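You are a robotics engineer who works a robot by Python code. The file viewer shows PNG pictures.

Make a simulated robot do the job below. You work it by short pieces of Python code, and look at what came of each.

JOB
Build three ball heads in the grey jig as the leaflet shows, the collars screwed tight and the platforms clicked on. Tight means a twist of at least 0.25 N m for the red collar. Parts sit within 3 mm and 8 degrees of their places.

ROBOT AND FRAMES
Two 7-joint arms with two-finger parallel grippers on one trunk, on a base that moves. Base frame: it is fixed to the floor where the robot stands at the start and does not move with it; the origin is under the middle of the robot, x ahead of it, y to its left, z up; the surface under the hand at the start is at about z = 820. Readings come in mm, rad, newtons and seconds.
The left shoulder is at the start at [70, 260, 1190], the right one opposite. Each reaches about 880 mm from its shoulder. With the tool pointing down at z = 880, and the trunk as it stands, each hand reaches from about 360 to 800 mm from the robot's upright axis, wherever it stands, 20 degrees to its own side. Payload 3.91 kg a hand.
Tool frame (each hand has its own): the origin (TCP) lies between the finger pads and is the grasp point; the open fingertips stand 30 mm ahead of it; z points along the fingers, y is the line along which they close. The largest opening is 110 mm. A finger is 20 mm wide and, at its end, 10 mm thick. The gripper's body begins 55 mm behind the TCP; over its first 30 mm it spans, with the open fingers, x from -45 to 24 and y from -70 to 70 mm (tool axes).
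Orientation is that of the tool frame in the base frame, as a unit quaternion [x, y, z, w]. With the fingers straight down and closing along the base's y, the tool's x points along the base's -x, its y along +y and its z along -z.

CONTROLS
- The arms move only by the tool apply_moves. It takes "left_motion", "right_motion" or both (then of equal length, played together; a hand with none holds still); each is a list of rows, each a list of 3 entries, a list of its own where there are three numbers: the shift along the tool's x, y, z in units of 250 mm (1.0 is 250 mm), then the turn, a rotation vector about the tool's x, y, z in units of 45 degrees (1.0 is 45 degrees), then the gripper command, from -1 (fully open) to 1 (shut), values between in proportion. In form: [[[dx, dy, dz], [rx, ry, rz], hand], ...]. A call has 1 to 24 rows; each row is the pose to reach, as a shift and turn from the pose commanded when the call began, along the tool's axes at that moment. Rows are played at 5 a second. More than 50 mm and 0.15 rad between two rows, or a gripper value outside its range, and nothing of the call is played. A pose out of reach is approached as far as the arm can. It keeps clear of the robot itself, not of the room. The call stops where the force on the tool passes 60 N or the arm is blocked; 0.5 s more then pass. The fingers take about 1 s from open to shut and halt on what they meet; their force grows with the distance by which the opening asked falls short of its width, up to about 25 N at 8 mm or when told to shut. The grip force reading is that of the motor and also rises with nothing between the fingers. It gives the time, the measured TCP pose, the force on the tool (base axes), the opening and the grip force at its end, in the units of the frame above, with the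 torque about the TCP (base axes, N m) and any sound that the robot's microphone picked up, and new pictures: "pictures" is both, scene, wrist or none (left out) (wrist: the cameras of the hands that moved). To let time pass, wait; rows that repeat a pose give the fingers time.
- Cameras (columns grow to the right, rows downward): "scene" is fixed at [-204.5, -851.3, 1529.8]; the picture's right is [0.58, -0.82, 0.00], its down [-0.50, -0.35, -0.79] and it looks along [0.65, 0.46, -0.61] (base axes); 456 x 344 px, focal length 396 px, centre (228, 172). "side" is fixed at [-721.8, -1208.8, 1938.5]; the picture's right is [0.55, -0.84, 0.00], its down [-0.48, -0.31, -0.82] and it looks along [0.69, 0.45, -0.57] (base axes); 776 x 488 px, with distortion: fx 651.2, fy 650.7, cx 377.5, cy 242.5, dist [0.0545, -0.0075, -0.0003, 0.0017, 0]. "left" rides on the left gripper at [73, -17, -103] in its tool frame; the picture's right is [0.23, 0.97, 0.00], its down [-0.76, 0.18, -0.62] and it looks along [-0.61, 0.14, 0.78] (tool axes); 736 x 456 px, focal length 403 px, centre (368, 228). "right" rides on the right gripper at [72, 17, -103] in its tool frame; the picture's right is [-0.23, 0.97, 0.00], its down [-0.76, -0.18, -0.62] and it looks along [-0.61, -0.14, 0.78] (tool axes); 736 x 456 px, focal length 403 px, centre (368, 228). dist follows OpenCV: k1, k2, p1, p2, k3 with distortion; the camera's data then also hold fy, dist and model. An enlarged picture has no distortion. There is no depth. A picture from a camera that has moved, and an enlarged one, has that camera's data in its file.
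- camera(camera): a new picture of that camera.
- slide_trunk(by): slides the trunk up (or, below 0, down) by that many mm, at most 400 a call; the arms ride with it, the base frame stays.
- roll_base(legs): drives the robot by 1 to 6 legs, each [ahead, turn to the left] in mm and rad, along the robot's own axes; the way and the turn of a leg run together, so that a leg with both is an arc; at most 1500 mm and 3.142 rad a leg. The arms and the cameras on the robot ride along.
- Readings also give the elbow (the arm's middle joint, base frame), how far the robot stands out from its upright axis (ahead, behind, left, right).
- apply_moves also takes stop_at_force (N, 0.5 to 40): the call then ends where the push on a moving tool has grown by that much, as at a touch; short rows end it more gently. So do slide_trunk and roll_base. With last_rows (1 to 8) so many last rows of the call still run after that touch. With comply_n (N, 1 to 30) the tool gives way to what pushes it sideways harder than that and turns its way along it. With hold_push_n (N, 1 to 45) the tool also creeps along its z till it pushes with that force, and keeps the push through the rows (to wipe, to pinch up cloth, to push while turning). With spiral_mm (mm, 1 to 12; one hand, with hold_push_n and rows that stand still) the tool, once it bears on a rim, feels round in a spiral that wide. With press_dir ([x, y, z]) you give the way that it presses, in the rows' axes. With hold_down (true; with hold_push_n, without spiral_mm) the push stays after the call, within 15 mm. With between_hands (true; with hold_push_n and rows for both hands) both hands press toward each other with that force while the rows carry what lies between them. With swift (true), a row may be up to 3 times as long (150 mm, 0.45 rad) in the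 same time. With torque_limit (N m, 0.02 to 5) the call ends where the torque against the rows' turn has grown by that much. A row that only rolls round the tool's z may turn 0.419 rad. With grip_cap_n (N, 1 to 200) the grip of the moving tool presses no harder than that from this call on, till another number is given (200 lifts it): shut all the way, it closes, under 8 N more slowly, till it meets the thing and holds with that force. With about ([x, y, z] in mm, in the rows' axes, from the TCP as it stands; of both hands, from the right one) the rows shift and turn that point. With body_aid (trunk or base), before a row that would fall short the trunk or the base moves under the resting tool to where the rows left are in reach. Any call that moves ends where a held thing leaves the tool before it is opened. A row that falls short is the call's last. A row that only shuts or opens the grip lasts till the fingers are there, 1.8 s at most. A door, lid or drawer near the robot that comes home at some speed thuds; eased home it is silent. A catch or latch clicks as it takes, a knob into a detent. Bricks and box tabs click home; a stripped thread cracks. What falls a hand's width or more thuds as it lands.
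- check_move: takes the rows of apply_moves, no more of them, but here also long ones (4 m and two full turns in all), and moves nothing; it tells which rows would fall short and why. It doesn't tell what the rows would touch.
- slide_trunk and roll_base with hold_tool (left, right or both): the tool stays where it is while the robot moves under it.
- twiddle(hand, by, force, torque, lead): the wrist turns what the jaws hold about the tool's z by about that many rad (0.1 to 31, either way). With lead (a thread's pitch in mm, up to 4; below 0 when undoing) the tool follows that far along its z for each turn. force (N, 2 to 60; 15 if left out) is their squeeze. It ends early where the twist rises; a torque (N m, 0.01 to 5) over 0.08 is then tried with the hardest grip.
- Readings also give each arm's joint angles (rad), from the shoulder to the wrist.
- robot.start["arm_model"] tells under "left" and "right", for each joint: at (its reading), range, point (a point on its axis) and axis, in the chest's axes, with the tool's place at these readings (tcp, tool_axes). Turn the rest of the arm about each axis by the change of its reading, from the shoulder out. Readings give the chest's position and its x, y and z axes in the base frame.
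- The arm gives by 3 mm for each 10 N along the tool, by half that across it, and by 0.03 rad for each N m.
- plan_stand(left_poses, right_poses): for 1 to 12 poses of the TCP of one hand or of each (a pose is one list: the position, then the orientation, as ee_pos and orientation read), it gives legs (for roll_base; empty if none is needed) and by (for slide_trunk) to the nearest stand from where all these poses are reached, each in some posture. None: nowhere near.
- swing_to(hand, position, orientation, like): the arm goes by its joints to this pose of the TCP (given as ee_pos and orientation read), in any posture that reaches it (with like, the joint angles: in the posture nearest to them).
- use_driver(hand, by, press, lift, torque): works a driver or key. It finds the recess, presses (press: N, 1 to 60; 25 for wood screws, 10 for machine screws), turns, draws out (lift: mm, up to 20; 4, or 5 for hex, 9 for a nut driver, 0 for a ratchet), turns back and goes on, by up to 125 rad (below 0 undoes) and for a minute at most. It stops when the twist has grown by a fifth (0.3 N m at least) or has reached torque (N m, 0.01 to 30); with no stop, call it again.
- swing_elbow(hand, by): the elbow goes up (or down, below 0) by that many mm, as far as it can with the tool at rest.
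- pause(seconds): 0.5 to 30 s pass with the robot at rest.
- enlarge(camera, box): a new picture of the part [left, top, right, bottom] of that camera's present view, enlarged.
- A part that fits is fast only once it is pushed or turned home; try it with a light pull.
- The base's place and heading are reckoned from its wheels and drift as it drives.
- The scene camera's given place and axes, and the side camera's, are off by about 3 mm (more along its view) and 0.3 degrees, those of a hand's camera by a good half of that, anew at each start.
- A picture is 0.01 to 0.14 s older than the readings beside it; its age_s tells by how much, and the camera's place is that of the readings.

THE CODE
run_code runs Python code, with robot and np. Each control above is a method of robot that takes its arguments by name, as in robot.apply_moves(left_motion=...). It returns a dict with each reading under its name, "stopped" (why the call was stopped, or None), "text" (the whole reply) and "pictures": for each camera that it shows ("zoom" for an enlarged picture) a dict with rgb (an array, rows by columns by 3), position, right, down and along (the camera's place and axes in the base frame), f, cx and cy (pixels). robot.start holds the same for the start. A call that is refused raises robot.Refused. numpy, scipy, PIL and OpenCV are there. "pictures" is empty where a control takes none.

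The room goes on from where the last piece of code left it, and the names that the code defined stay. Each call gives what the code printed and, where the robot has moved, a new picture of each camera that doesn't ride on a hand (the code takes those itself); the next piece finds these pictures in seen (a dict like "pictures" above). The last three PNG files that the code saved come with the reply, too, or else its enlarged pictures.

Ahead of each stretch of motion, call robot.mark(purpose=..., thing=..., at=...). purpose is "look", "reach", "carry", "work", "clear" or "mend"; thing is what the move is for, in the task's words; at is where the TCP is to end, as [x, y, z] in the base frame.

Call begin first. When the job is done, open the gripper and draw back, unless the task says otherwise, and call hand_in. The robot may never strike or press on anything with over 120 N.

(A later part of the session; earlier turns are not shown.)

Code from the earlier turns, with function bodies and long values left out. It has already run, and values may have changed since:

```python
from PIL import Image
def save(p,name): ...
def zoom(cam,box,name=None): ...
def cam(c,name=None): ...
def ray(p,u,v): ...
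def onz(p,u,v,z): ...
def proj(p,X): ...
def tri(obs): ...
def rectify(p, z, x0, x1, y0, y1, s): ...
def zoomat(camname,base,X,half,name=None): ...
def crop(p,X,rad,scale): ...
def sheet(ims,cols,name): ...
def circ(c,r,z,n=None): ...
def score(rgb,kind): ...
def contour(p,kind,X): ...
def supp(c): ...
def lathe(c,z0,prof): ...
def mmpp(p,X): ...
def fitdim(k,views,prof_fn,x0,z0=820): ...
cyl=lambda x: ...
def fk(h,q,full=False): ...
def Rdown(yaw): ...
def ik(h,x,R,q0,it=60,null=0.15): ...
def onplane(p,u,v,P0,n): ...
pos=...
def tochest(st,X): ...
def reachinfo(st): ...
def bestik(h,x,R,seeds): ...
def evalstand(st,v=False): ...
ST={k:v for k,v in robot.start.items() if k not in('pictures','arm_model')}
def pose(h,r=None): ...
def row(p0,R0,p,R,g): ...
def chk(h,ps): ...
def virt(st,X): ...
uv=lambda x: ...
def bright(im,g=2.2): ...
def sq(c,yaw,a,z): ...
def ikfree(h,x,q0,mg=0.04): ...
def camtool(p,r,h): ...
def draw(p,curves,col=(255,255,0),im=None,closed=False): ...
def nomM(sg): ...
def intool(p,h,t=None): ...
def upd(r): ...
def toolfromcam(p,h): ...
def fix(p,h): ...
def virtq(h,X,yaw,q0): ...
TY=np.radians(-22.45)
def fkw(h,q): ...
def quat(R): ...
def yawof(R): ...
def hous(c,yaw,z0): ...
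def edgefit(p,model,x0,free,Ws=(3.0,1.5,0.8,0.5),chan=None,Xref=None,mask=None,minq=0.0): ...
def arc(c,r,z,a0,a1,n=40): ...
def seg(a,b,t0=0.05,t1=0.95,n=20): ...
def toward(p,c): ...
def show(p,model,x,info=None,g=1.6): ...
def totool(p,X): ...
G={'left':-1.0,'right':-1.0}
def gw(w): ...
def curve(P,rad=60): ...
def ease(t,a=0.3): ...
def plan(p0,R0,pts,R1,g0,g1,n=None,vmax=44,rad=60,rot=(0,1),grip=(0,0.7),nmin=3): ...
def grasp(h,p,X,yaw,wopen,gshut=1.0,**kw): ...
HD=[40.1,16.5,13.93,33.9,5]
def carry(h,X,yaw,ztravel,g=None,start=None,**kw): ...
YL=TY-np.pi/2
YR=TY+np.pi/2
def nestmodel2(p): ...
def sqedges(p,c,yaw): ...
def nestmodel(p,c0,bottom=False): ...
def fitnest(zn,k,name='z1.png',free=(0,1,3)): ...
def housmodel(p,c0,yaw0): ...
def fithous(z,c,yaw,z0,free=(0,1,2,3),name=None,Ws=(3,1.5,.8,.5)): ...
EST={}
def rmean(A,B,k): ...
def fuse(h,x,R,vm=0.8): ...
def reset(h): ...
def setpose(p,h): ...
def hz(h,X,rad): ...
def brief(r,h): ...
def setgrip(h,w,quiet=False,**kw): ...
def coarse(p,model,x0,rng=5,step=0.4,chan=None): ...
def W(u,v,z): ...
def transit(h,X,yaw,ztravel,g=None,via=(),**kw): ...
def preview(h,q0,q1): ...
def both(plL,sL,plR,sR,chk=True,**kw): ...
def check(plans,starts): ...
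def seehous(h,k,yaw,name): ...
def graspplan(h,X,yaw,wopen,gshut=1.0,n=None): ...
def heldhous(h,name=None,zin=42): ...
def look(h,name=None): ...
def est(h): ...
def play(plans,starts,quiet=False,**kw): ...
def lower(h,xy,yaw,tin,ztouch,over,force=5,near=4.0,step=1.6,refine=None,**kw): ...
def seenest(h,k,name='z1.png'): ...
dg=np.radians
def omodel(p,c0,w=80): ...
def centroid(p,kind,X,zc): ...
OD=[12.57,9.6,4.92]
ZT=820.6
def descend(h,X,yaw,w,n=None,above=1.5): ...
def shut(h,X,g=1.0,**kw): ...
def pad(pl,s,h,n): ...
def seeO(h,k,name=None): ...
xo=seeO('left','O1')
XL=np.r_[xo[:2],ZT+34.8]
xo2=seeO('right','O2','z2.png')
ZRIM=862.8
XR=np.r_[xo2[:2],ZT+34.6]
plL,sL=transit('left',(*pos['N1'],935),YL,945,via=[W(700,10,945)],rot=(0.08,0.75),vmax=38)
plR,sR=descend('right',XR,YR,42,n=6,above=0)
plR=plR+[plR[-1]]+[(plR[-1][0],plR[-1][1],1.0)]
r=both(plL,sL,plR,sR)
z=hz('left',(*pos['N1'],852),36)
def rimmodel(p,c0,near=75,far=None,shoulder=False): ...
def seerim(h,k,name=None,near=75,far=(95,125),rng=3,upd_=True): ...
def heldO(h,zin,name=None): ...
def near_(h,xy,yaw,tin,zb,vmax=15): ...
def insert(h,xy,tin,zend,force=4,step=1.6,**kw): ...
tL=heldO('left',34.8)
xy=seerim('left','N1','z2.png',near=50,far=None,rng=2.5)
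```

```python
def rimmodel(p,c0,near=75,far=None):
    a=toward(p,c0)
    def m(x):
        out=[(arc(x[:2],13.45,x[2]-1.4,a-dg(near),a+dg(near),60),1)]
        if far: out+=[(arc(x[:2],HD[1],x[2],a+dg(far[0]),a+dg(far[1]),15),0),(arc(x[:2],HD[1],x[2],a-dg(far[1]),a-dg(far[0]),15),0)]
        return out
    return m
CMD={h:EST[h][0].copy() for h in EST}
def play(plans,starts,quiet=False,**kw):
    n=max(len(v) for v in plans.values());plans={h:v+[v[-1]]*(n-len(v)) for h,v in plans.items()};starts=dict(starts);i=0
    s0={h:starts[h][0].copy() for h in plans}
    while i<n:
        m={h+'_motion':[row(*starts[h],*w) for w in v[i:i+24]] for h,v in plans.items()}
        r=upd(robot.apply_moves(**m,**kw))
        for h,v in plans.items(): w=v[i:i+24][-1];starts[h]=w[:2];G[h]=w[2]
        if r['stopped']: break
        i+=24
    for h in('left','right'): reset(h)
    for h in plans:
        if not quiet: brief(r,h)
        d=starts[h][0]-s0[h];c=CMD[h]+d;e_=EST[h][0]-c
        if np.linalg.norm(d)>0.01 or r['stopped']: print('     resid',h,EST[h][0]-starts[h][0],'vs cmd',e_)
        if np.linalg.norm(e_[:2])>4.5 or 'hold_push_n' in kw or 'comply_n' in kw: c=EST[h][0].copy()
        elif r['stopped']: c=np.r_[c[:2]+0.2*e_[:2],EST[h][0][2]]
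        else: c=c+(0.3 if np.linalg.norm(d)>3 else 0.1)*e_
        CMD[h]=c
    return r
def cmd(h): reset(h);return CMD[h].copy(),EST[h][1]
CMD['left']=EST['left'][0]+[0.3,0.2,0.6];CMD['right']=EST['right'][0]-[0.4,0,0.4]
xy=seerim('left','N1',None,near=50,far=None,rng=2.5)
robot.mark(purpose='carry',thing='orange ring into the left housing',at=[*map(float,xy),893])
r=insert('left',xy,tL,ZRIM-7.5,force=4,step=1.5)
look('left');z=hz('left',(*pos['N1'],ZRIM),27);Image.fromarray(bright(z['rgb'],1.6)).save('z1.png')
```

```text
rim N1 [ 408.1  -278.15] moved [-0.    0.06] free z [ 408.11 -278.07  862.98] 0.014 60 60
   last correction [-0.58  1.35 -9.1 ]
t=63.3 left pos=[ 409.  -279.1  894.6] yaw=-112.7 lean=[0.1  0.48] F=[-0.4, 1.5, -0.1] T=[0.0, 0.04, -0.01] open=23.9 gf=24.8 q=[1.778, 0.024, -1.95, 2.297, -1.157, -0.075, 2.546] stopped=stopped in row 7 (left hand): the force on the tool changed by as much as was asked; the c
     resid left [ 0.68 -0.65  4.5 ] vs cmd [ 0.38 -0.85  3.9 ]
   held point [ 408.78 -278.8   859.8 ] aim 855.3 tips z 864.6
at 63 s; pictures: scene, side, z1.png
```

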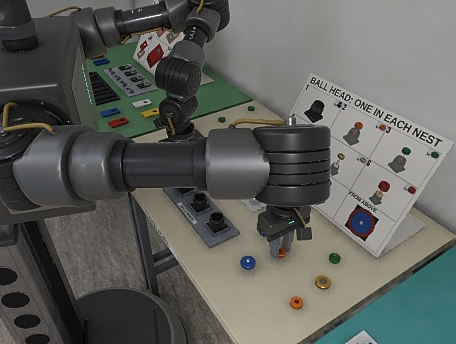

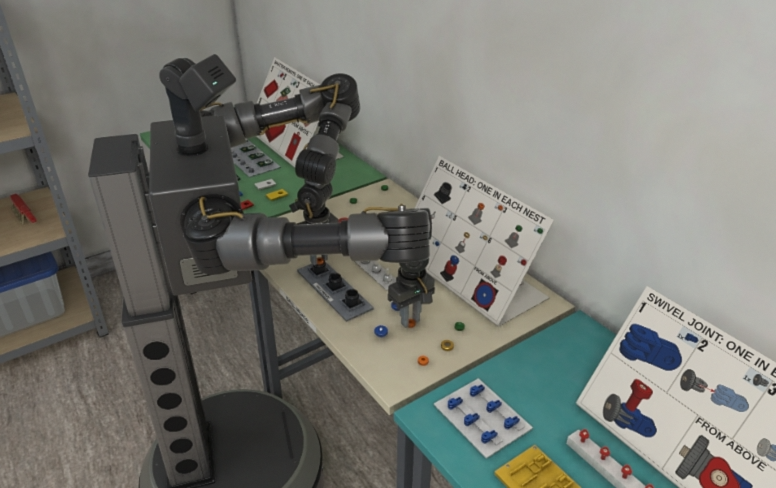

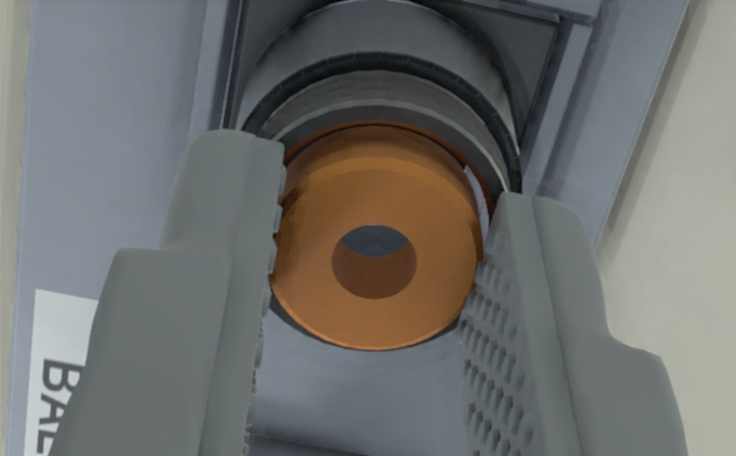

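```python
robot.mark(purpose='clear',thing='orange ring in the left housing',at=[409,-279,895])
r=setgrip('left',44)
look('left');z=hz('left',(*pos['N1'],ZRIM-5),27);Image.fromarray(bright(z['rgb'],1.8)).save('z1.png')
```

```text
t=64.1 left pos=[ 409.1 -279.3  894.4] yaw=-112.7 lean=[0.1  0.48] F=[-0.31, 0.02, 0.44] T=[-0.02, 0.0, 0.01] open=43.9 gf=0.1 q=[1.778, 0.024, -1.95, 2.297, -1.157, -0.075, 2.545] stopped=
at 64 s; pictures: scene, side, z1.png
```

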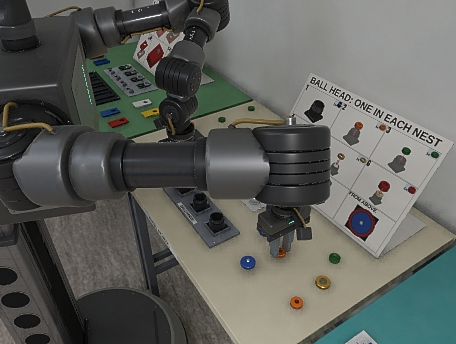

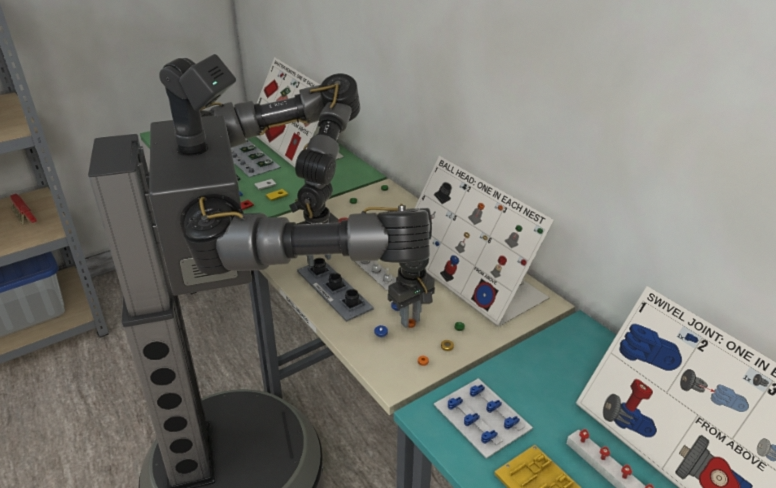

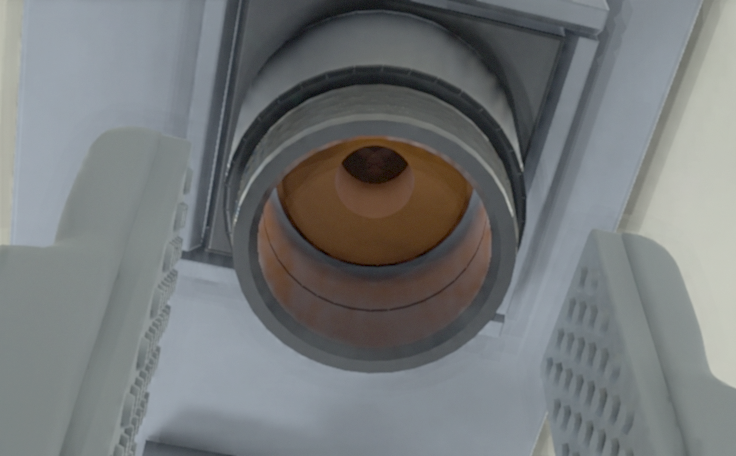

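```python
def depthin(h,k,r_,z0,name=None,w=60,hole=None):
    """height of a disc's far top edge inside the bore"""
    look(h);z=hz(h,(*pos[k],ZRIM-5),27);mr=rimmodel(z,pos[k],60,(100,175))
    x=coarse(z,mr,[*pos[k],ZRIM],rng=2,step=0.25);xr,info=edgefit(z,mr,x,[0,1],Ws=(.6,.4));a=toward(z,xr)
    m=lambda x:[(arc(x[:2],r_,x[2],a+np.pi-dg(w),a+np.pi+dg(w)),0)]
    im=show(z,mr,xr,None,1.8)
    if z0 is not None:
        im=draw(z,[m([*xr[:2],z0])[0][0]]+([circ(xr,hole,z0)] if hole else []),col=(0,255,255),im=im)
    if name: Image.fromarray(im).save(name)
    return z,xr
z,xr=depthin('left','N1',12.3,None)
for px,r_ in(((375,265),12.4),((375,218),4.92)):
    print([(zz_,round(np.linalg.norm(onz(z,*px,zz_)[:2]-xr[:2])-r_,2)) for zz_ in(840,842,844,846)])
pos['N1']=tuple(xr[:2]);print(xr)
def transit(h,X,yaw,ztravel,g=None,via=(),**kw):
    x0,R0=cmd(h);X=np.array(X,float)
    pts=[np.r_[x0[:2],max(ztravel,x0[2])]]+[np.array(v,float) for v in via]+[np.r_[X[:2],max(ztravel,X[2])],X]
    pts=[p for i,p in enumerate(pts) if np.linalg.norm(p-([x0]+pts)[i])>1]
    kw.setdefault('rad',45);kw.setdefault('rot',(0.15,0.95));kw.setdefault('grip',(0.25,0.8));kw.setdefault('vmax',38)
    return plan(x0,R0,pts,Rdown(yaw),G[h],G[h] if g is None else gw(g),**kw),(x0,R0)
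def descend(h,X,yaw,w,n=None,above=0):
    x0,R0=cmd(h);X=np.array(X,float)+[0,0,above];dz=x0[2]-X[2]
    return plan(x0,R0,[X+[0,0,dz*0.55],X],Rdown(yaw),G[h],gw(w),vmax=14,rot=(0,0.7),grip=(0,0.6),nmin=4,n=n),(x0,R0)
def near_(h,xy,yaw,tin,zb,vmax=15):
    x0,R0=cmd(h);R1=Rdown(yaw);A=np.r_[xy,zb]-R1@np.array(tin,float);dz=x0[2]-A[2]
    pl=plan(x0,R0,[A+[0,0,dz*0.5],A],R1,G[h],G[h],vmax=vmax,rot=(0,0.7),nmin=3)
    r=play({h:pl},{h:(x0,R0)},quiet=True);assert not r['stopped'],r['stopped'];return r
plL,sL=transit('left',(*pos['G2'],900),TY,935,g=50,rot=(0.3,0.95),vmax=42)
plR,sR=transit('right',(*pos['N2'],935),YR,940,vmax=32)
robot.mark(purpose='carry',thing='orange ring to the middle housing (left hand reaches for a green seat)',at=[*map(float,pos['N2']),894])
r=both(plL,sL,pad(plR,sR,'right',len(plL)),sR);assert r and not r['stopped']
tR=heldO('right',36.2)
xy=seerim('right','N2','z1.png')
near_('right',xy,YR,tR,ZRIM+4)
xy=seerim('right','N2','z2.png',near=50,far=None,rng=2.5)
print('offset',xy-(EST['right'][0]+EST['right'][1]@tR)[:2])
look('left');zg=hz('left',(*pos['G2'],826),24);save(zg,'z3.png')
```

```text
[(840, np.float64(1.91)), (842, np.float64(0.79)), (844, np.float64(-0.33)), (846, np.float64(-1.45))]
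[(840, np.float64(2.3)), (842, np.float64(1.27)), (844, np.float64(0.24)), (846, np.float64(-0.79))]
[ 408.71 -279.    862.8 ]
check: 21 rows; every row is in reach ; min hand gap 326
t=68.9 left pos=[ 904.1 -173.1  898.2] yaw=-22.3 lean=[ 0.02 -0.47] F=[-0.1, -0.1, 0.0] T=[0.0, 0.03, 0.0] open=49.8 gf=0.0 q=[1.702, 0.623, -2.128, 0.913, -1.239, 0.377, 2.231] stopped=
     resid left [-0.4  3.4 -1.8] vs cmd [-0.4  3.4 -1.8]
t=68.9 right pos=[ 380.1 -354.9  934.6] yaw=67.3 lean=[0.03 0.16] F=[-0.3, 0.8, 0.6] T=[0.0, 0.01, -0.01] open=24.5 gf=25.1 q=[1.85, -0.03, -1.857, 2.136, -1.173, 0.084, 1.813] stopped=
     resid right [ 3.4  2.4 -0.4] vs cmd [ 3.4  2.4 -0.4]
held [ 1.29  0.07 36.2 ] free z [ 1.41  0.1  35.97] 0.048 149 150
rim N2 [ 377.49 -355.8 ] moved [0.79 1.5 ] free z [ 377.56 -355.69  862.42] 0.032 90 90
     resid right [-0.15  1.33 -0.7 ] vs cmd [-0.15  1.33 -0.7 ]
rim N2 [ 376.22 -356.36] moved [-1.27 -0.56] free z [ 375.94 -356.74  864.01] 0.015 60 60
offset [-1.28 -1.65]
at 70 s; pictures: scene, side, z1.png, z2.png, z3.png
```

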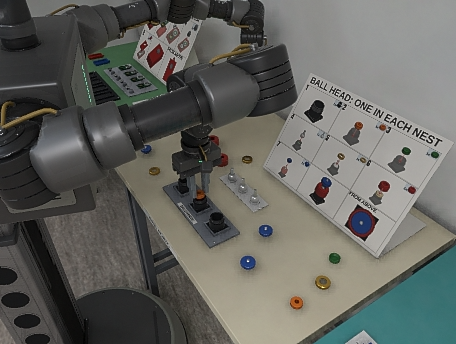

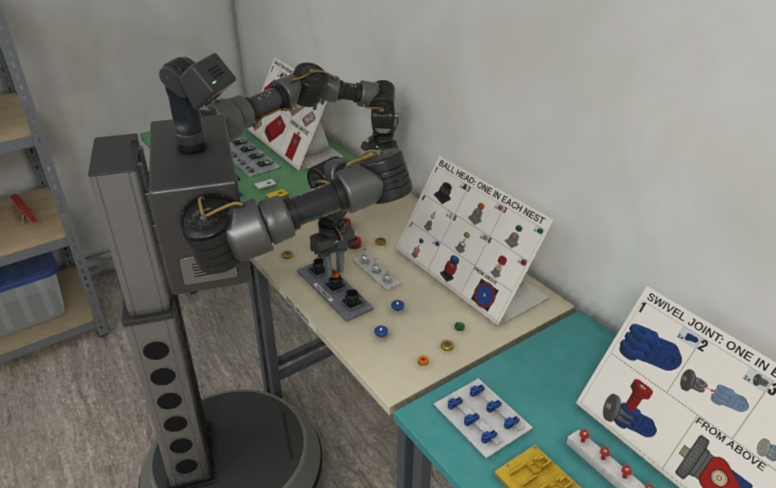

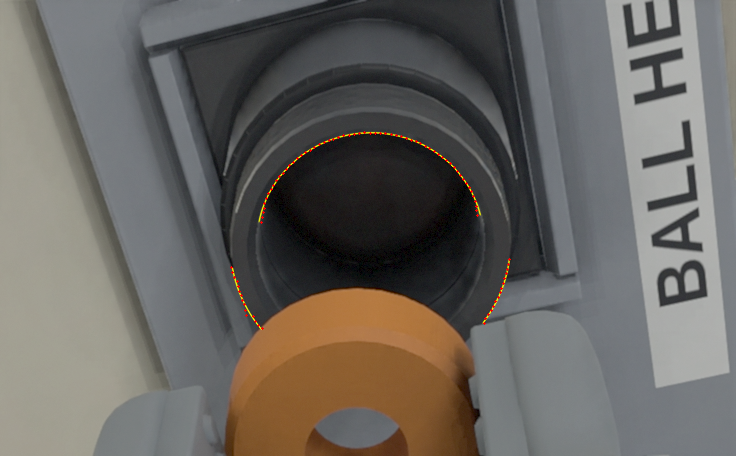

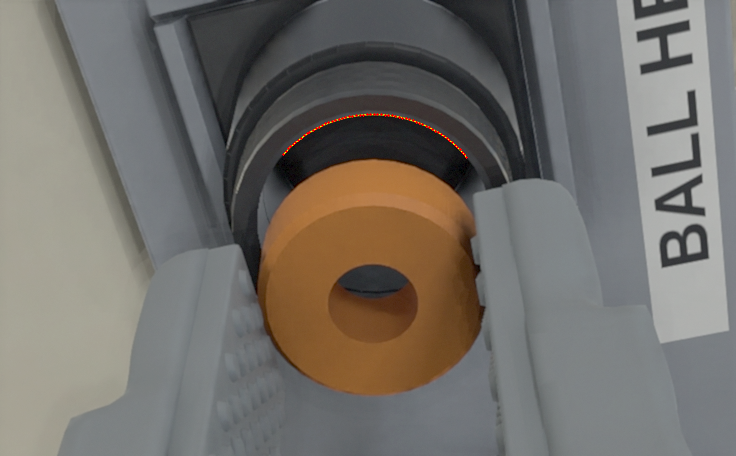

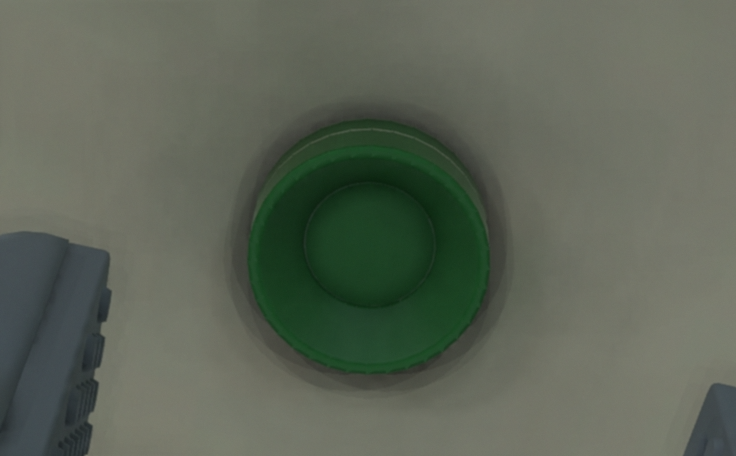

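```python
r=insert('right',xy,tR,ZRIM-tR[2]+30-2.5,force=4,step=1.6)
assert EST['right'][0][2]-30<ZRIM+3.0
robot.mark(purpose='clear',thing='orange ring in the middle housing',at=[float(v) for v in EST['right'][0]])
setgrip('right',44,quiet=True)
z,xr=depthin('right','N2',12.4,843.7,'z1.png',hole=4.92);print(xr)
look('left');zg=hz('left',(*pos['G2'],826),24)
def gmodel(p,c0,w=80):
    a=toward(p,c0)
    def m(x): # x,y,z0,r,h,rf,hf
        c=x[:2];return [(arc(c,x[3],x[2]+x[4]-0.3,a+np.pi-dg(w),a+np.pi+dg(w)),0),(arc(c,x[3],x[2]+0.5,a-dg(w*.7),a+dg(w*.7)),0),(arc(c,x[5],x[2]+x[6],a-np.pi,a+np.pi*0.95,40),0)]
    return m
c0=centroid(zg,'G',(*pos['G2'],826),825);print(c0)
m=gmodel(zg,c0);x,info=edgefit(zg,m,[*c0[:2],ZT,12.5,8.5,6.8,3],[0,1,3,4,5,6],Ws=(1,.6,.4));print(x,info['rms'],info['n'],info['N'])
Image.fromarray(show(zg,m,x,info)).save('z2.png')
```

```text
last correction [ -1.28  -1.65 -12.01]
t=72.7 right pos=[ 376.7 -356.5  895.5] yaw=67.6 lean=[ 0.25 -0.38] F=[-0.3, 0.8, 0.6] T=[-0.01, 0.0, 0.0] open=24.4 gf=24.8 q=[1.763, -0.049, -1.923, 2.108, -1.169, -0.017, 1.785] stopped=stopped in row 9 (right hand): the force on the tool changed by as much as was asked; the 
     resid right [ 0.08 -1.55  5.21] vs cmd [-0.02 -0.62  4.72]
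   held point [ 376.3  -357.91  859.31] aim 854.1035516686054 tips z 865.5
[ 375.8  -355.94  862.8 ]
[ 907.27 -177.78  825.  ]
[ 908.17 -177.86  820.6    13.04    6.01    7.33    0.94] 0.021684110841530265 120 120
at 73 s; pictures: scene, side, z1.png, z2.png
```

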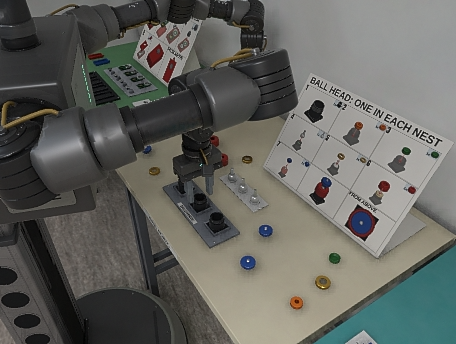

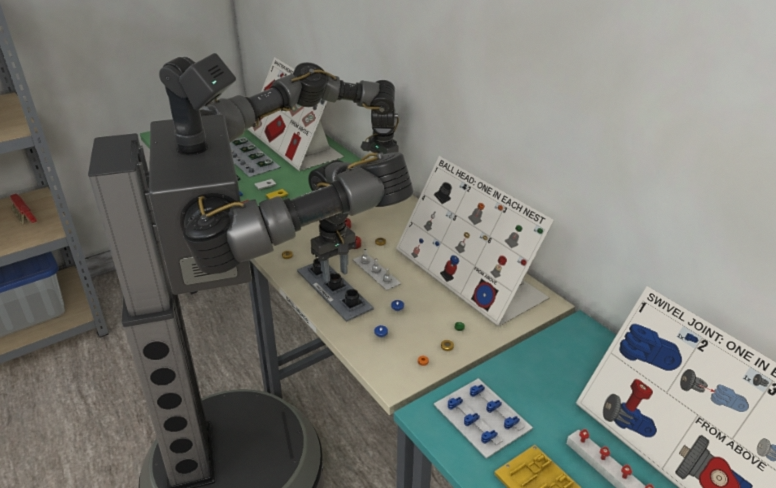

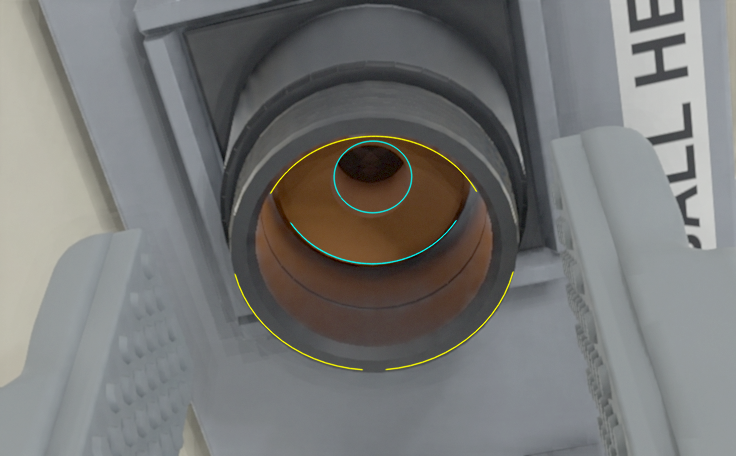

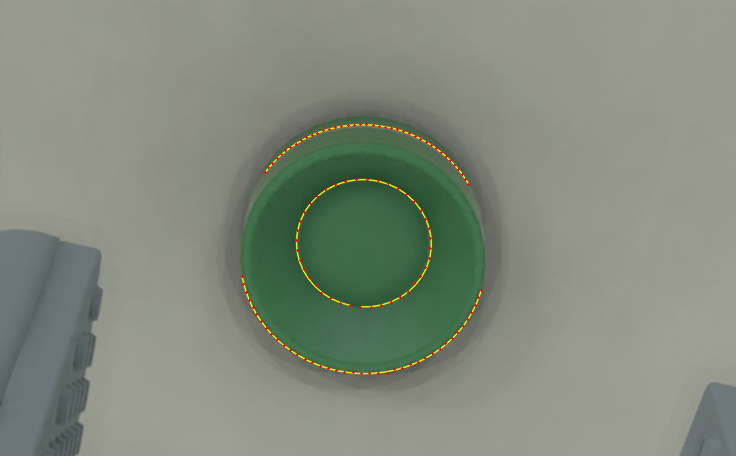

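```python
def gmodel(p,c0,w=80):
    a=toward(p,c0)
    def m(x): # x,y,z0,r,h,rf,hf
        c=x[:2];return [(arc(c,x[3],x[2]+x[4]-0.3,a+np.pi-dg(w),a+np.pi+dg(w)),0),(arc(c,x[3],x[2]+x[4]-0.3,a-dg(45),a+dg(45)),0),(arc(c,x[5],x[2]+x[6],a-np.pi,a+np.pi*0.95,40),0)]
    return m
m=gmodel(zg,c0);x,info=edgefit(zg,m,[907.2,-177.5,ZT,12.85,8.6,7.25,3.5],[0,1,3,5,6],Ws=(.5,.4));print(x,info['rms'],info['n'],info['N'])
im=show(zg,m,x,info);im=draw(zg,[circ(x,12.8,ZT+0.3)],col=(0,255,255),im=im);Image.fromarray(im).save('z1.png');GD=list(x[3:])
def seeG(h,k,name=None):
    look(h);z=hz(h,(*pos[k],826),26);c0=centroid(z,'G',(*pos[k],826),ZT+4.7)
    m=gmodel(z,c0);x=coarse(z,m,[*c0[:2],ZT]+GD,rng=1.2,step=0.2);x,info=edgefit(z,m,x,[0,1],Ws=(.6,.4));x2,_=edgefit(z,m,x,[0,1,2],Ws=(.4,));print(k,x[:2],'free z',x2[:3],round(info['rms'],3),info['n'])
    if name: Image.fromarray(show(z,m,x,info)).save(name)
    pos[k]=tuple(x[:2]);return x
def heldG(h,zin,name=None):
    p=look(h);X=p['tcp']+p['R']@[0,0,zin];z=hz(h,X+[0,0,5],24);m=gmodel(z,X,w=50)
    x=coarse(z,m,[*X]+GD,rng=3,step=0.25);x,info=edgefit(z,m,x,[0,1],Ws=(.6,.4));t=totool(z,x[:3]);x2,_=edgefit(z,m,x,[0,1,2],Ws=(.4,))
    print('held',t,'free z',totool(z,x2[:3]),round(info['rms'],3),info['n'],info['N'])
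    if name: Image.fromarray(show(z,m,x,info)).save(name)
    return t
pos['N2']=tuple(xr[:2])
xg=seeG('left','G2');XL=np.r_[xg[:2],ZT+34.0]
plR,sR=transit('right',(*pos['O3'],900),YR,925,g=48)
plL,sL=descend('left',XL,TY,42,n=6,above=1.0)
robot.mark(purpose='reach',thing='green seat (left hand) and last orange ring (right hand)',at=[float(v) for v in XL])
r=both(pad(plL,sL,'left',len(plR)),sL,plR,sR);assert r and not r['stopped']
r=shut('left',XL);zinL=EST['left'][0][2]-ZT
tL=heldG('left',zinL,'z2.png')
xo=seeO('right','O3','z3.png')
```

```text
[ 906.91 -177.59  820.6    12.91    8.6     7.22    3.84] 0.026867702643765964 120 120
G2 [ 906.91 -177.59] free z [ 906.86 -177.58  820.71] 0.026 120
check: 15 rows; every row is in reach ; min hand gap 558
t=76.7 left pos=[ 905.2 -176.   854.4] yaw=-22.4 lean=[0.13 0.09] F=[0.4, -0.2, 0.1] T=[0.0, 0.02, 0.0] open=42.3 gf=0.1 q=[1.604, 0.59, -2.126, 0.831, -1.173, 0.372, 2.217] stopped=
     resid left [-1.71  1.59 -1.2 ] vs cmd [-1.71  1.59 -1.2 ]
t=76.7 right pos=[ 263.7 -694.3  899.1] yaw=67.3 lean=[0. 0.] F=[0.9, -0.4, -0.6] T=[-0.02, 0.0, 0.01] open=47.3 gf=0.1 q=[1.845, 0.777, -2.142, 1.868, -1.157, 0.082, 0.721] stopped=
     resid right [-1.8 -0.8 -0.9] vs cmd [-1.8 -0.8 -0.9]
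   last correction [ 1.71 -1.59  0.2 ]
t=77.6 left pos=[ 907.2 -177.8  853.9] yaw=-22.3 lean=[0.13 0.09] F=[-0.1, -0.1, 0.6] T=[-0.01, -0.02, -0.01] open=24.4 gf=25.2 q=[1.599, 0.581, -2.129, 0.813, -1.173, 0.379, 2.21] stopped=
     resid left [ 0.29 -0.21 -0.7 ] vs cmd [-0.91  0.9  -1.54]
held [-0.06 -0.33 33.3 ] free z [-0.66 -0.18 34.44] 0.102 120 120
O3 [ 265.5  -693.86] free z [ 265.46 -693.91  820.74] 0.035 150
at 78 s; pictures: scene, side, z1.png, z2.png, z3.png
```

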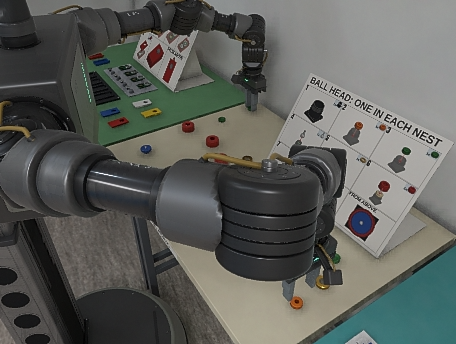

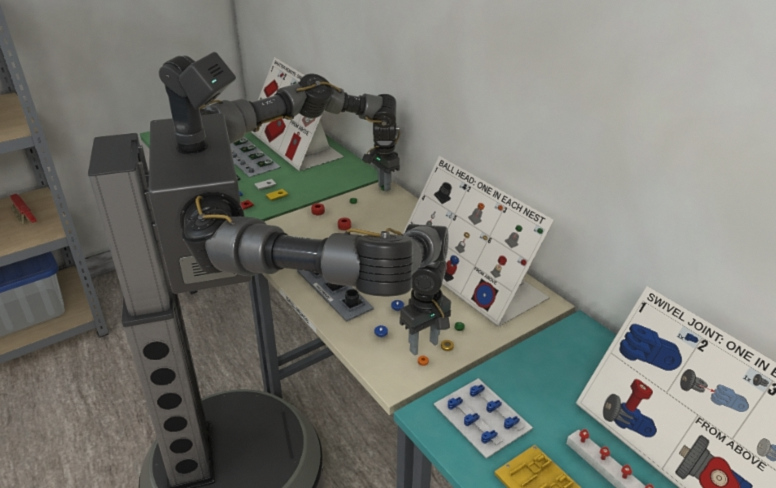

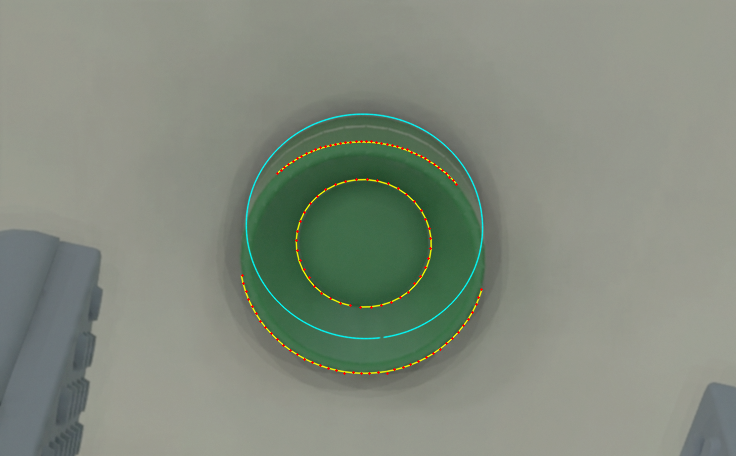

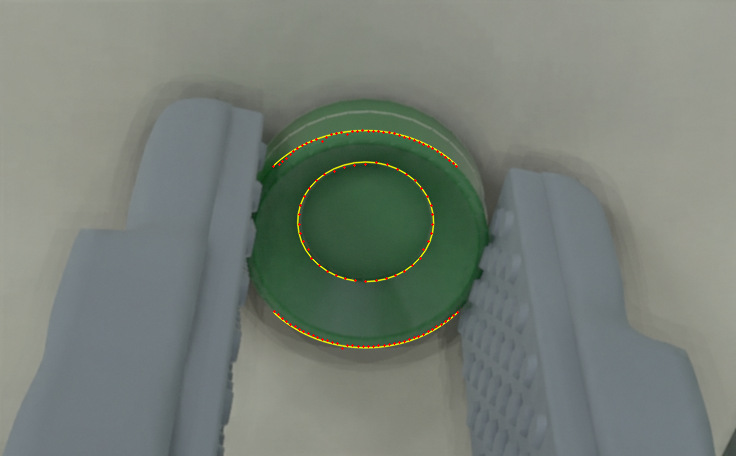

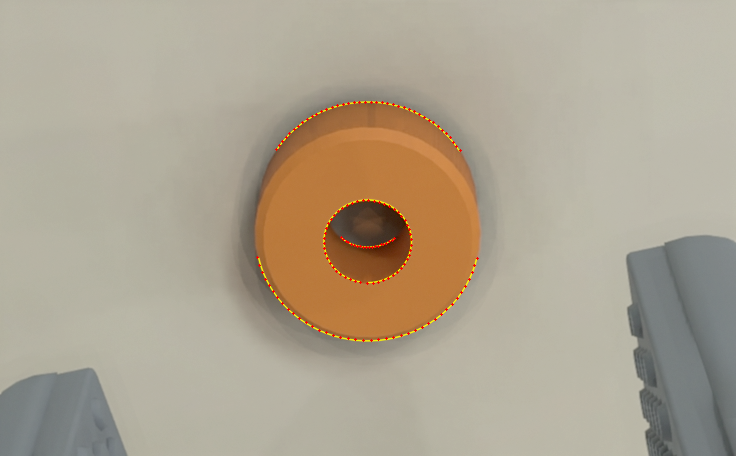

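```python
def solo(h,pl,s,**kw):
    assert check({h:pl},{h:s});r=play({h:pl},{h:s},**kw);assert not r['stopped'],r['stopped'];return r
XR=np.r_[xo[:2],ZT+35.6]
robot.mark(purpose='reach',thing='last orange ring',at=[float(v) for v in XR])
solo('right',*descend('right',XR,YR,42,n=5,above=0.5),quiet=True)
r=shut('right',XR);zinR=EST['right'][0][2]-ZT;assert 23<r['right_opening']<26
tR=heldO('right',zinR)
robot.mark(purpose='carry',thing='orange ring to the right housing',at=[*map(float,pos['N3']),895])
solo('right',*transit('right',(*pos['N3'],932),YR,938,vmax=36))
tR=heldO('right',zinR)
xy=seerim('right','N3','z1.png')
near_('right',xy,YR,tR,ZRIM+4)
xy=seerim('right','N3','z2.png',near=50,far=None,rng=2.5)
print('offset',xy-(EST['right'][0]+EST['right'][1]@tR)[:2])
```

```text
check: 5 rows; every row is in reach ; min hand gap 823
     resid right [-2.6   1.26 -2.6 ] vs cmd [-2.6   1.26 -2.6 ]
   last correction [ 2.6  -1.26  2.1 ]
t=80.3 right pos=[ 266.4 -693.9  857.6] yaw=67.7 lean=[-0.13  0.19] F=[0.3, -0.2, -0.3] T=[0.01, -0.02, -0.01] open=23.9 gf=25.2 q=[1.744, 0.757, -2.147, 1.815, -1.1, 0.019, 0.689] stopped=
     resid right [ 0.9  -0.04  1.4 ] vs cmd [-0.92  0.85 -0.42]
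held [ 0.39 -0.2  37.  ] free z [ 0.78 -0.11 36.28] 0.066 150 150
check: 14 rows; every row is in reach ; min hand gap 619
t=83.4 right pos=[ 344.9 -434.4  930. ] yaw=67.6 lean=[-0.25 -0.03] F=[-1.1, -0.1, -0.4] T=[-0.01, -0.01, -0.01] open=23.9 gf=25.1 q=[1.841, 0.201, -1.911, 2.222, -1.189, 0.047, 1.649] stopped=
     resid right [ 0.6  0.4 -2. ] vs cmd [ 0.6  0.4 -2. ]
held [ 0.37 -0.19 37.  ] free z [ 1.04 -0.04 35.88] 0.042 150 150
rim N3 [ 342.97 -435.06] moved [-1.33 -0.26] free z [ 343.17 -434.72  861.62] 0.029 82 90
     resid right [ 0.66  0.44 -1.4 ] vs cmd [ 0.66  0.44 -1.4 ]
rim N3 [ 343.15 -433.95] moved [0.18 1.11] free z [ 342.74 -434.53  864.49] 0.02 60 60
offset [-0.79  0.73]
at 85 s; pictures: scene, side, z1.png, z2.png
```

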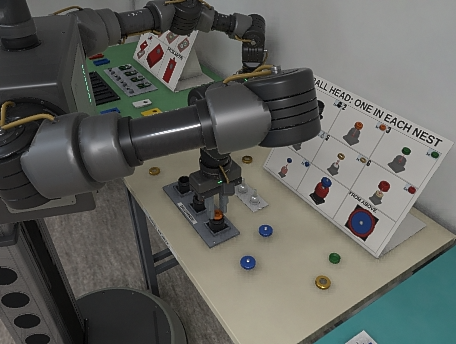

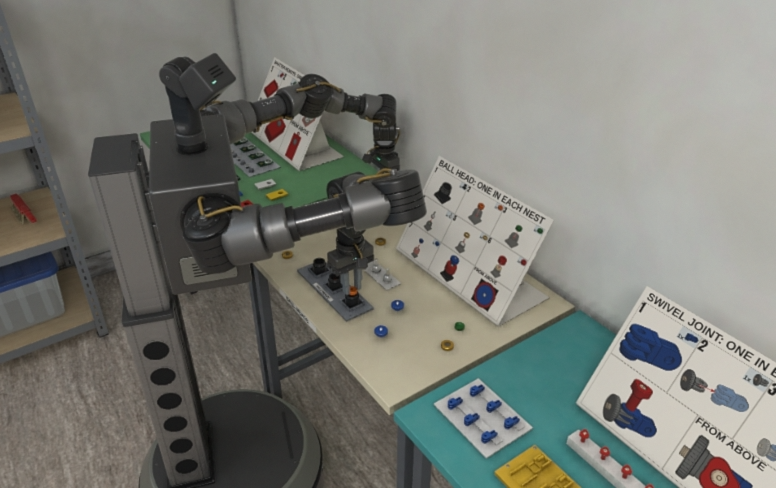

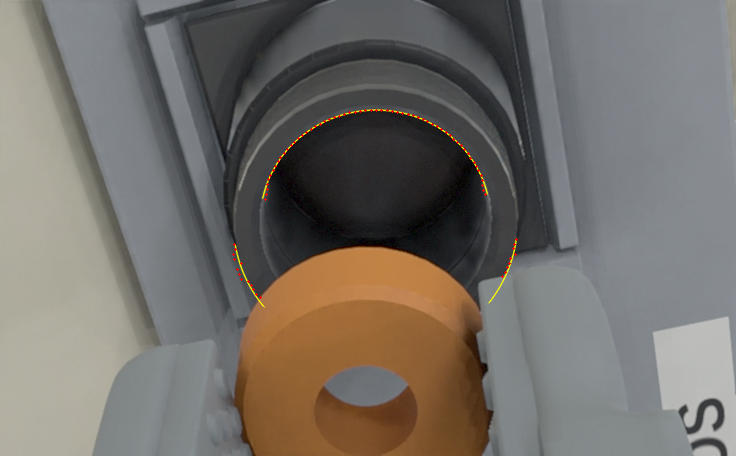

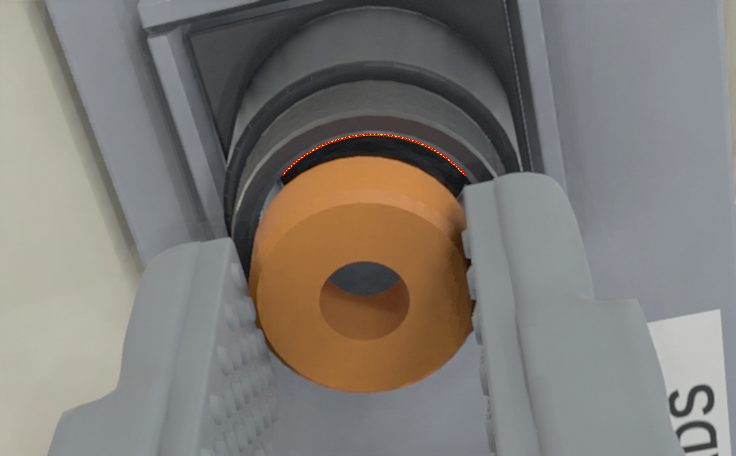

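```python
tR=np.array([0.6,-0.15,36.5])
r=insert('right',xy,tR,ZRIM-tR[2]+30-1.5,force=4,step=1.6)
assert EST['right'][0][2]-30<ZRIM+3.5
robot.mark(purpose='clear',thing='orange ring in the right housing',at=[float(v) for v in EST['right'][0]])
setgrip('right',44,quiet=True)
z,xr=depthin('right','N3',12.4,843.7,'z1.png',hole=4.92);print(xr);pos['N3']=tuple(xr[:2])
```

```text
last correction [ -0.67   0.92 -11.1 ]
t=86.8 right pos=[ 343.3 -434.3  894.3] yaw=67.6 lean=[ 0.45 -0.25] F=[-0.5, -0.8, 0.5] T=[-0.03, 0.01, 0.01] open=23.9 gf=25.1 q=[1.768, 0.188, -1.97, 2.201, -1.164, -0.059, 1.628] stopped=stopped in row 8 (right hand): the force on the tool changed by as much as was asked; the 
     resid right [ 0.37 -1.02  3.  ] vs cmd [ 0.83 -0.71  2.02]
   held point [ 343.49 -435.07  857.8 ] aim 854.8 tips z 864.3
[ 344.36 -433.93  862.8 ]
at 88 s; pictures: scene, side, z1.png
```

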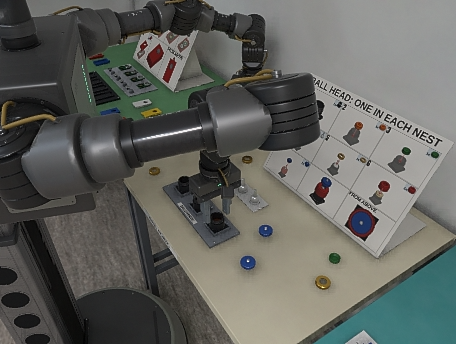

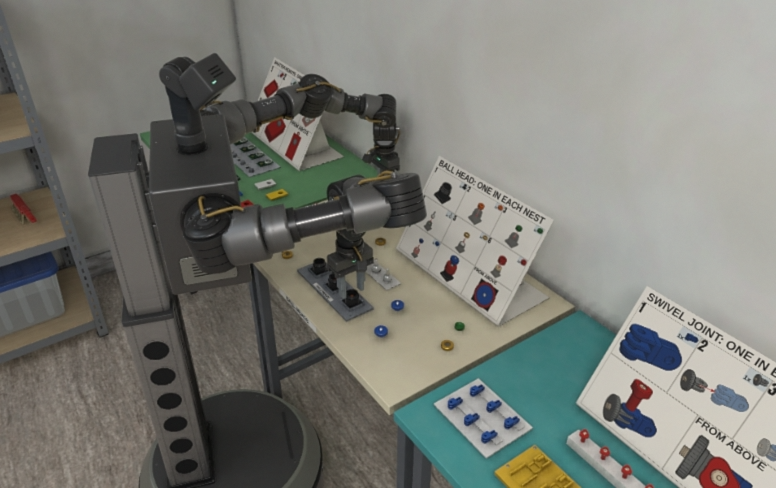

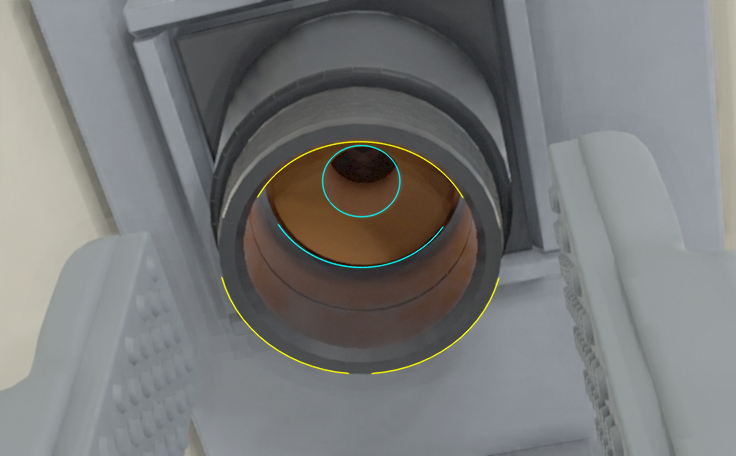

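```python
plR,sR=transit('right',(*pos['G3'],900),YR,925,g=48)
plL,sL=transit('left',(*pos['N1'],932),YL,940,rot=(0.08,0.75),vmax=42)
robot.mark(purpose='carry',thing='green seat to the left housing (right hand reaches for the next one)',at=[*map(float,pos['N1']),894])
r=both(plL,sL,plR,sR);assert r and not r['stopped']
tL=heldG('left',34.0,'z3.png')
xy=seerim('left','N1','z1.png')
near_('left',xy,YL,tL,ZRIM+4.5)
xy=seerim('left','N1','z2.png',near=50,far=None,rng=2.5)
print('offset',xy-(EST['left'][0]+EST['left'][1]@tL)[:2])
```

```text
check: 21 rows; every row is in reach ; min hand gap 433
t=92.2 left pos=[ 407.8 -277.3  931.9] yaw=-112.7 lean=[0.1  0.06] F=[-0.4, 0.5, 0.5] T=[-0.01, 0.0, -0.03] open=24.4 gf=25.1 q=[1.84, 0.054, -1.85, 2.349, -1.196, 0.012, 2.59] stopped=
     resid left [-0.91  1.7  -0.1 ] vs cmd [-0.91  1.7  -0.1 ]
t=92.2 right pos=[ 422.3 -711.5  898.7] yaw=67.4 lean=[-0.32  0.06] F=[-0.5, 0.0, 0.1] T=[-0.02, -0.01, -0.01] open=48.3 gf=0.0 q=[1.775, 0.347, -2.173, 1.257, -1.119, 0.344, 0.599] stopped=
     resid right [ 1.8  0.  -1.3] vs cmd [ 1.8  0.  -1.3]
held [-0.59 -0.25 34.  ] free z [-1.28 -0.06 35.41] 0.093 113 120
rim N1 [ 408.96 -278.76] moved [0.25 0.24] free z [ 408.93 -279.07  861.95] 0.031 83 90
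     resid left [-0.81  1.31  0.3 ] vs cmd [-0.81  1.31  0.3 ]
rim N1 [ 408.47 -278.71] moved [-0.49  0.04] free z [ 408.54 -278.24  863.91] 0.012 60 60
offset [ 0.28 -1.21]
at 93 s; pictures: scene, side, z3.png, z1.png, z2.png
```

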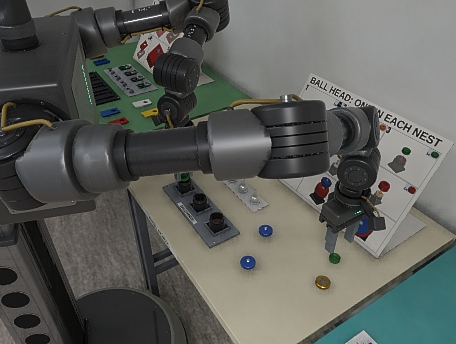

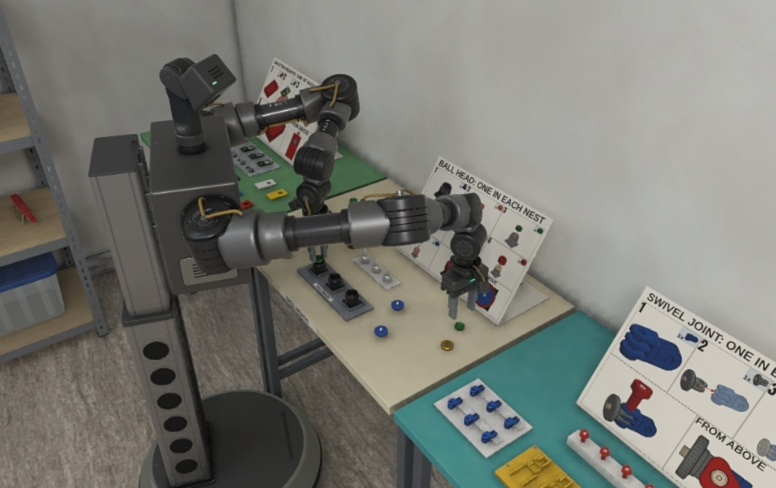

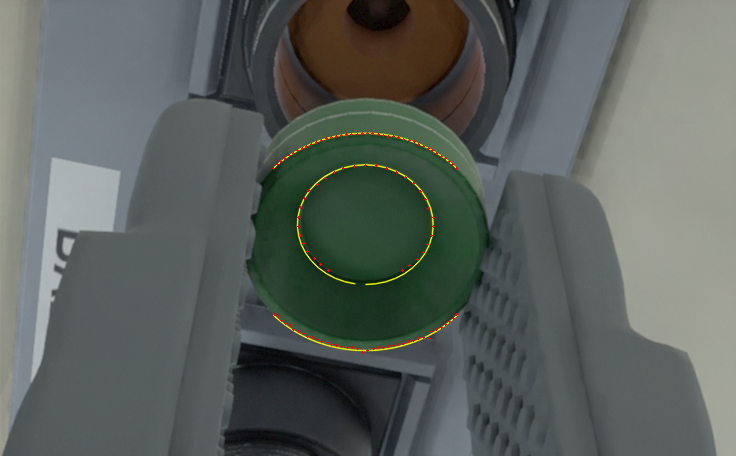

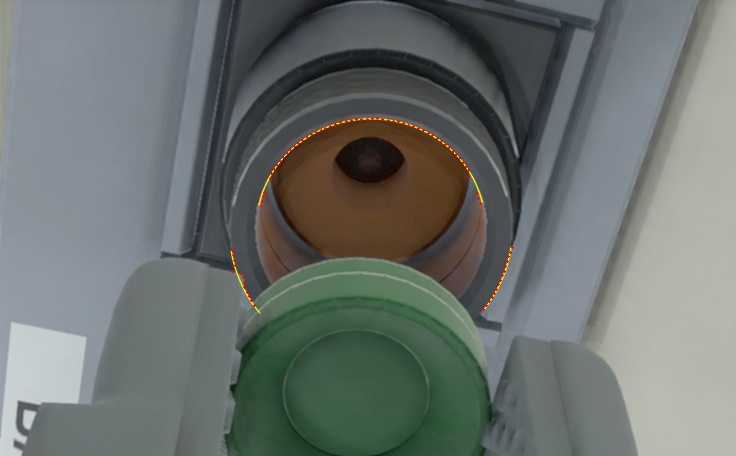

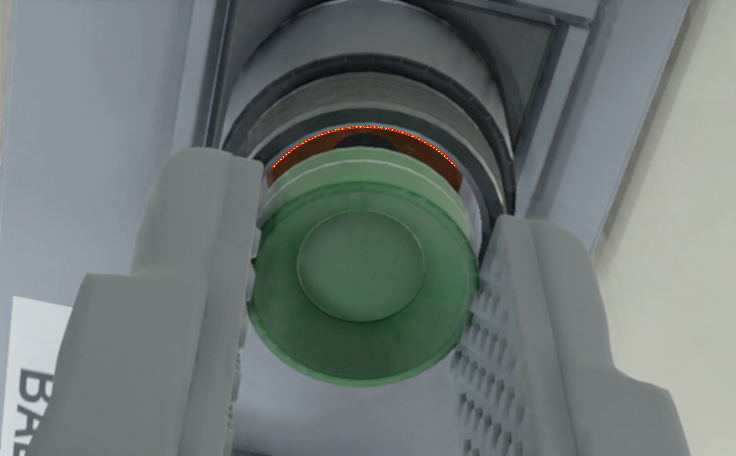

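```python
tL=np.array([-0.8,-0.2,34.4])
r=insert('left',xy,tL,ZRIM-tL[2]+30-1.5,force=4,step=1.5)
look('left');z=hz('left',(*pos['N1'],ZRIM),27);Image.fromarray(bright(z['rgb'],1.6)).save('z1.png')
if EST['left'][0][2]-30<ZRIM+2.8:
    robot.mark(purpose='clear',thing='green seat in the left housing',at=[float(v) for v in EST['left'][0]])
    setgrip('left',44,quiet=True)
    z,xr=depthin('left','N1',12.7,843.7+8.6,'z2.png');print(xr)
```

```text
last correction [  0.32  -0.99 -10.3 ]
t=95.3 left pos=[ 407.8 -277.3  893.8] yaw=-112.2 lean=[ 0.06 -0.1 ] F=[0.4, 0.5, 1.1] T=[0.0, -0.01, 0.03] open=24.4 gf=25.0 q=[1.745, 0.04, -1.915, 2.307, -1.204, -0.091, 2.559] stopped=stopped in row 8 (left hand): the force on the tool changed by as much as was asked; the c
     resid left [-1.12  0.69  2.5 ] vs cmd [-1.69  1.61  2.71]
   held point [ 407.35 -278.02  859.4 ] aim 856.9 tips z 863.8
[ 407.66 -277.8   862.8 ]
at 96 s; pictures: scene, side, z1.png, z2.png
```

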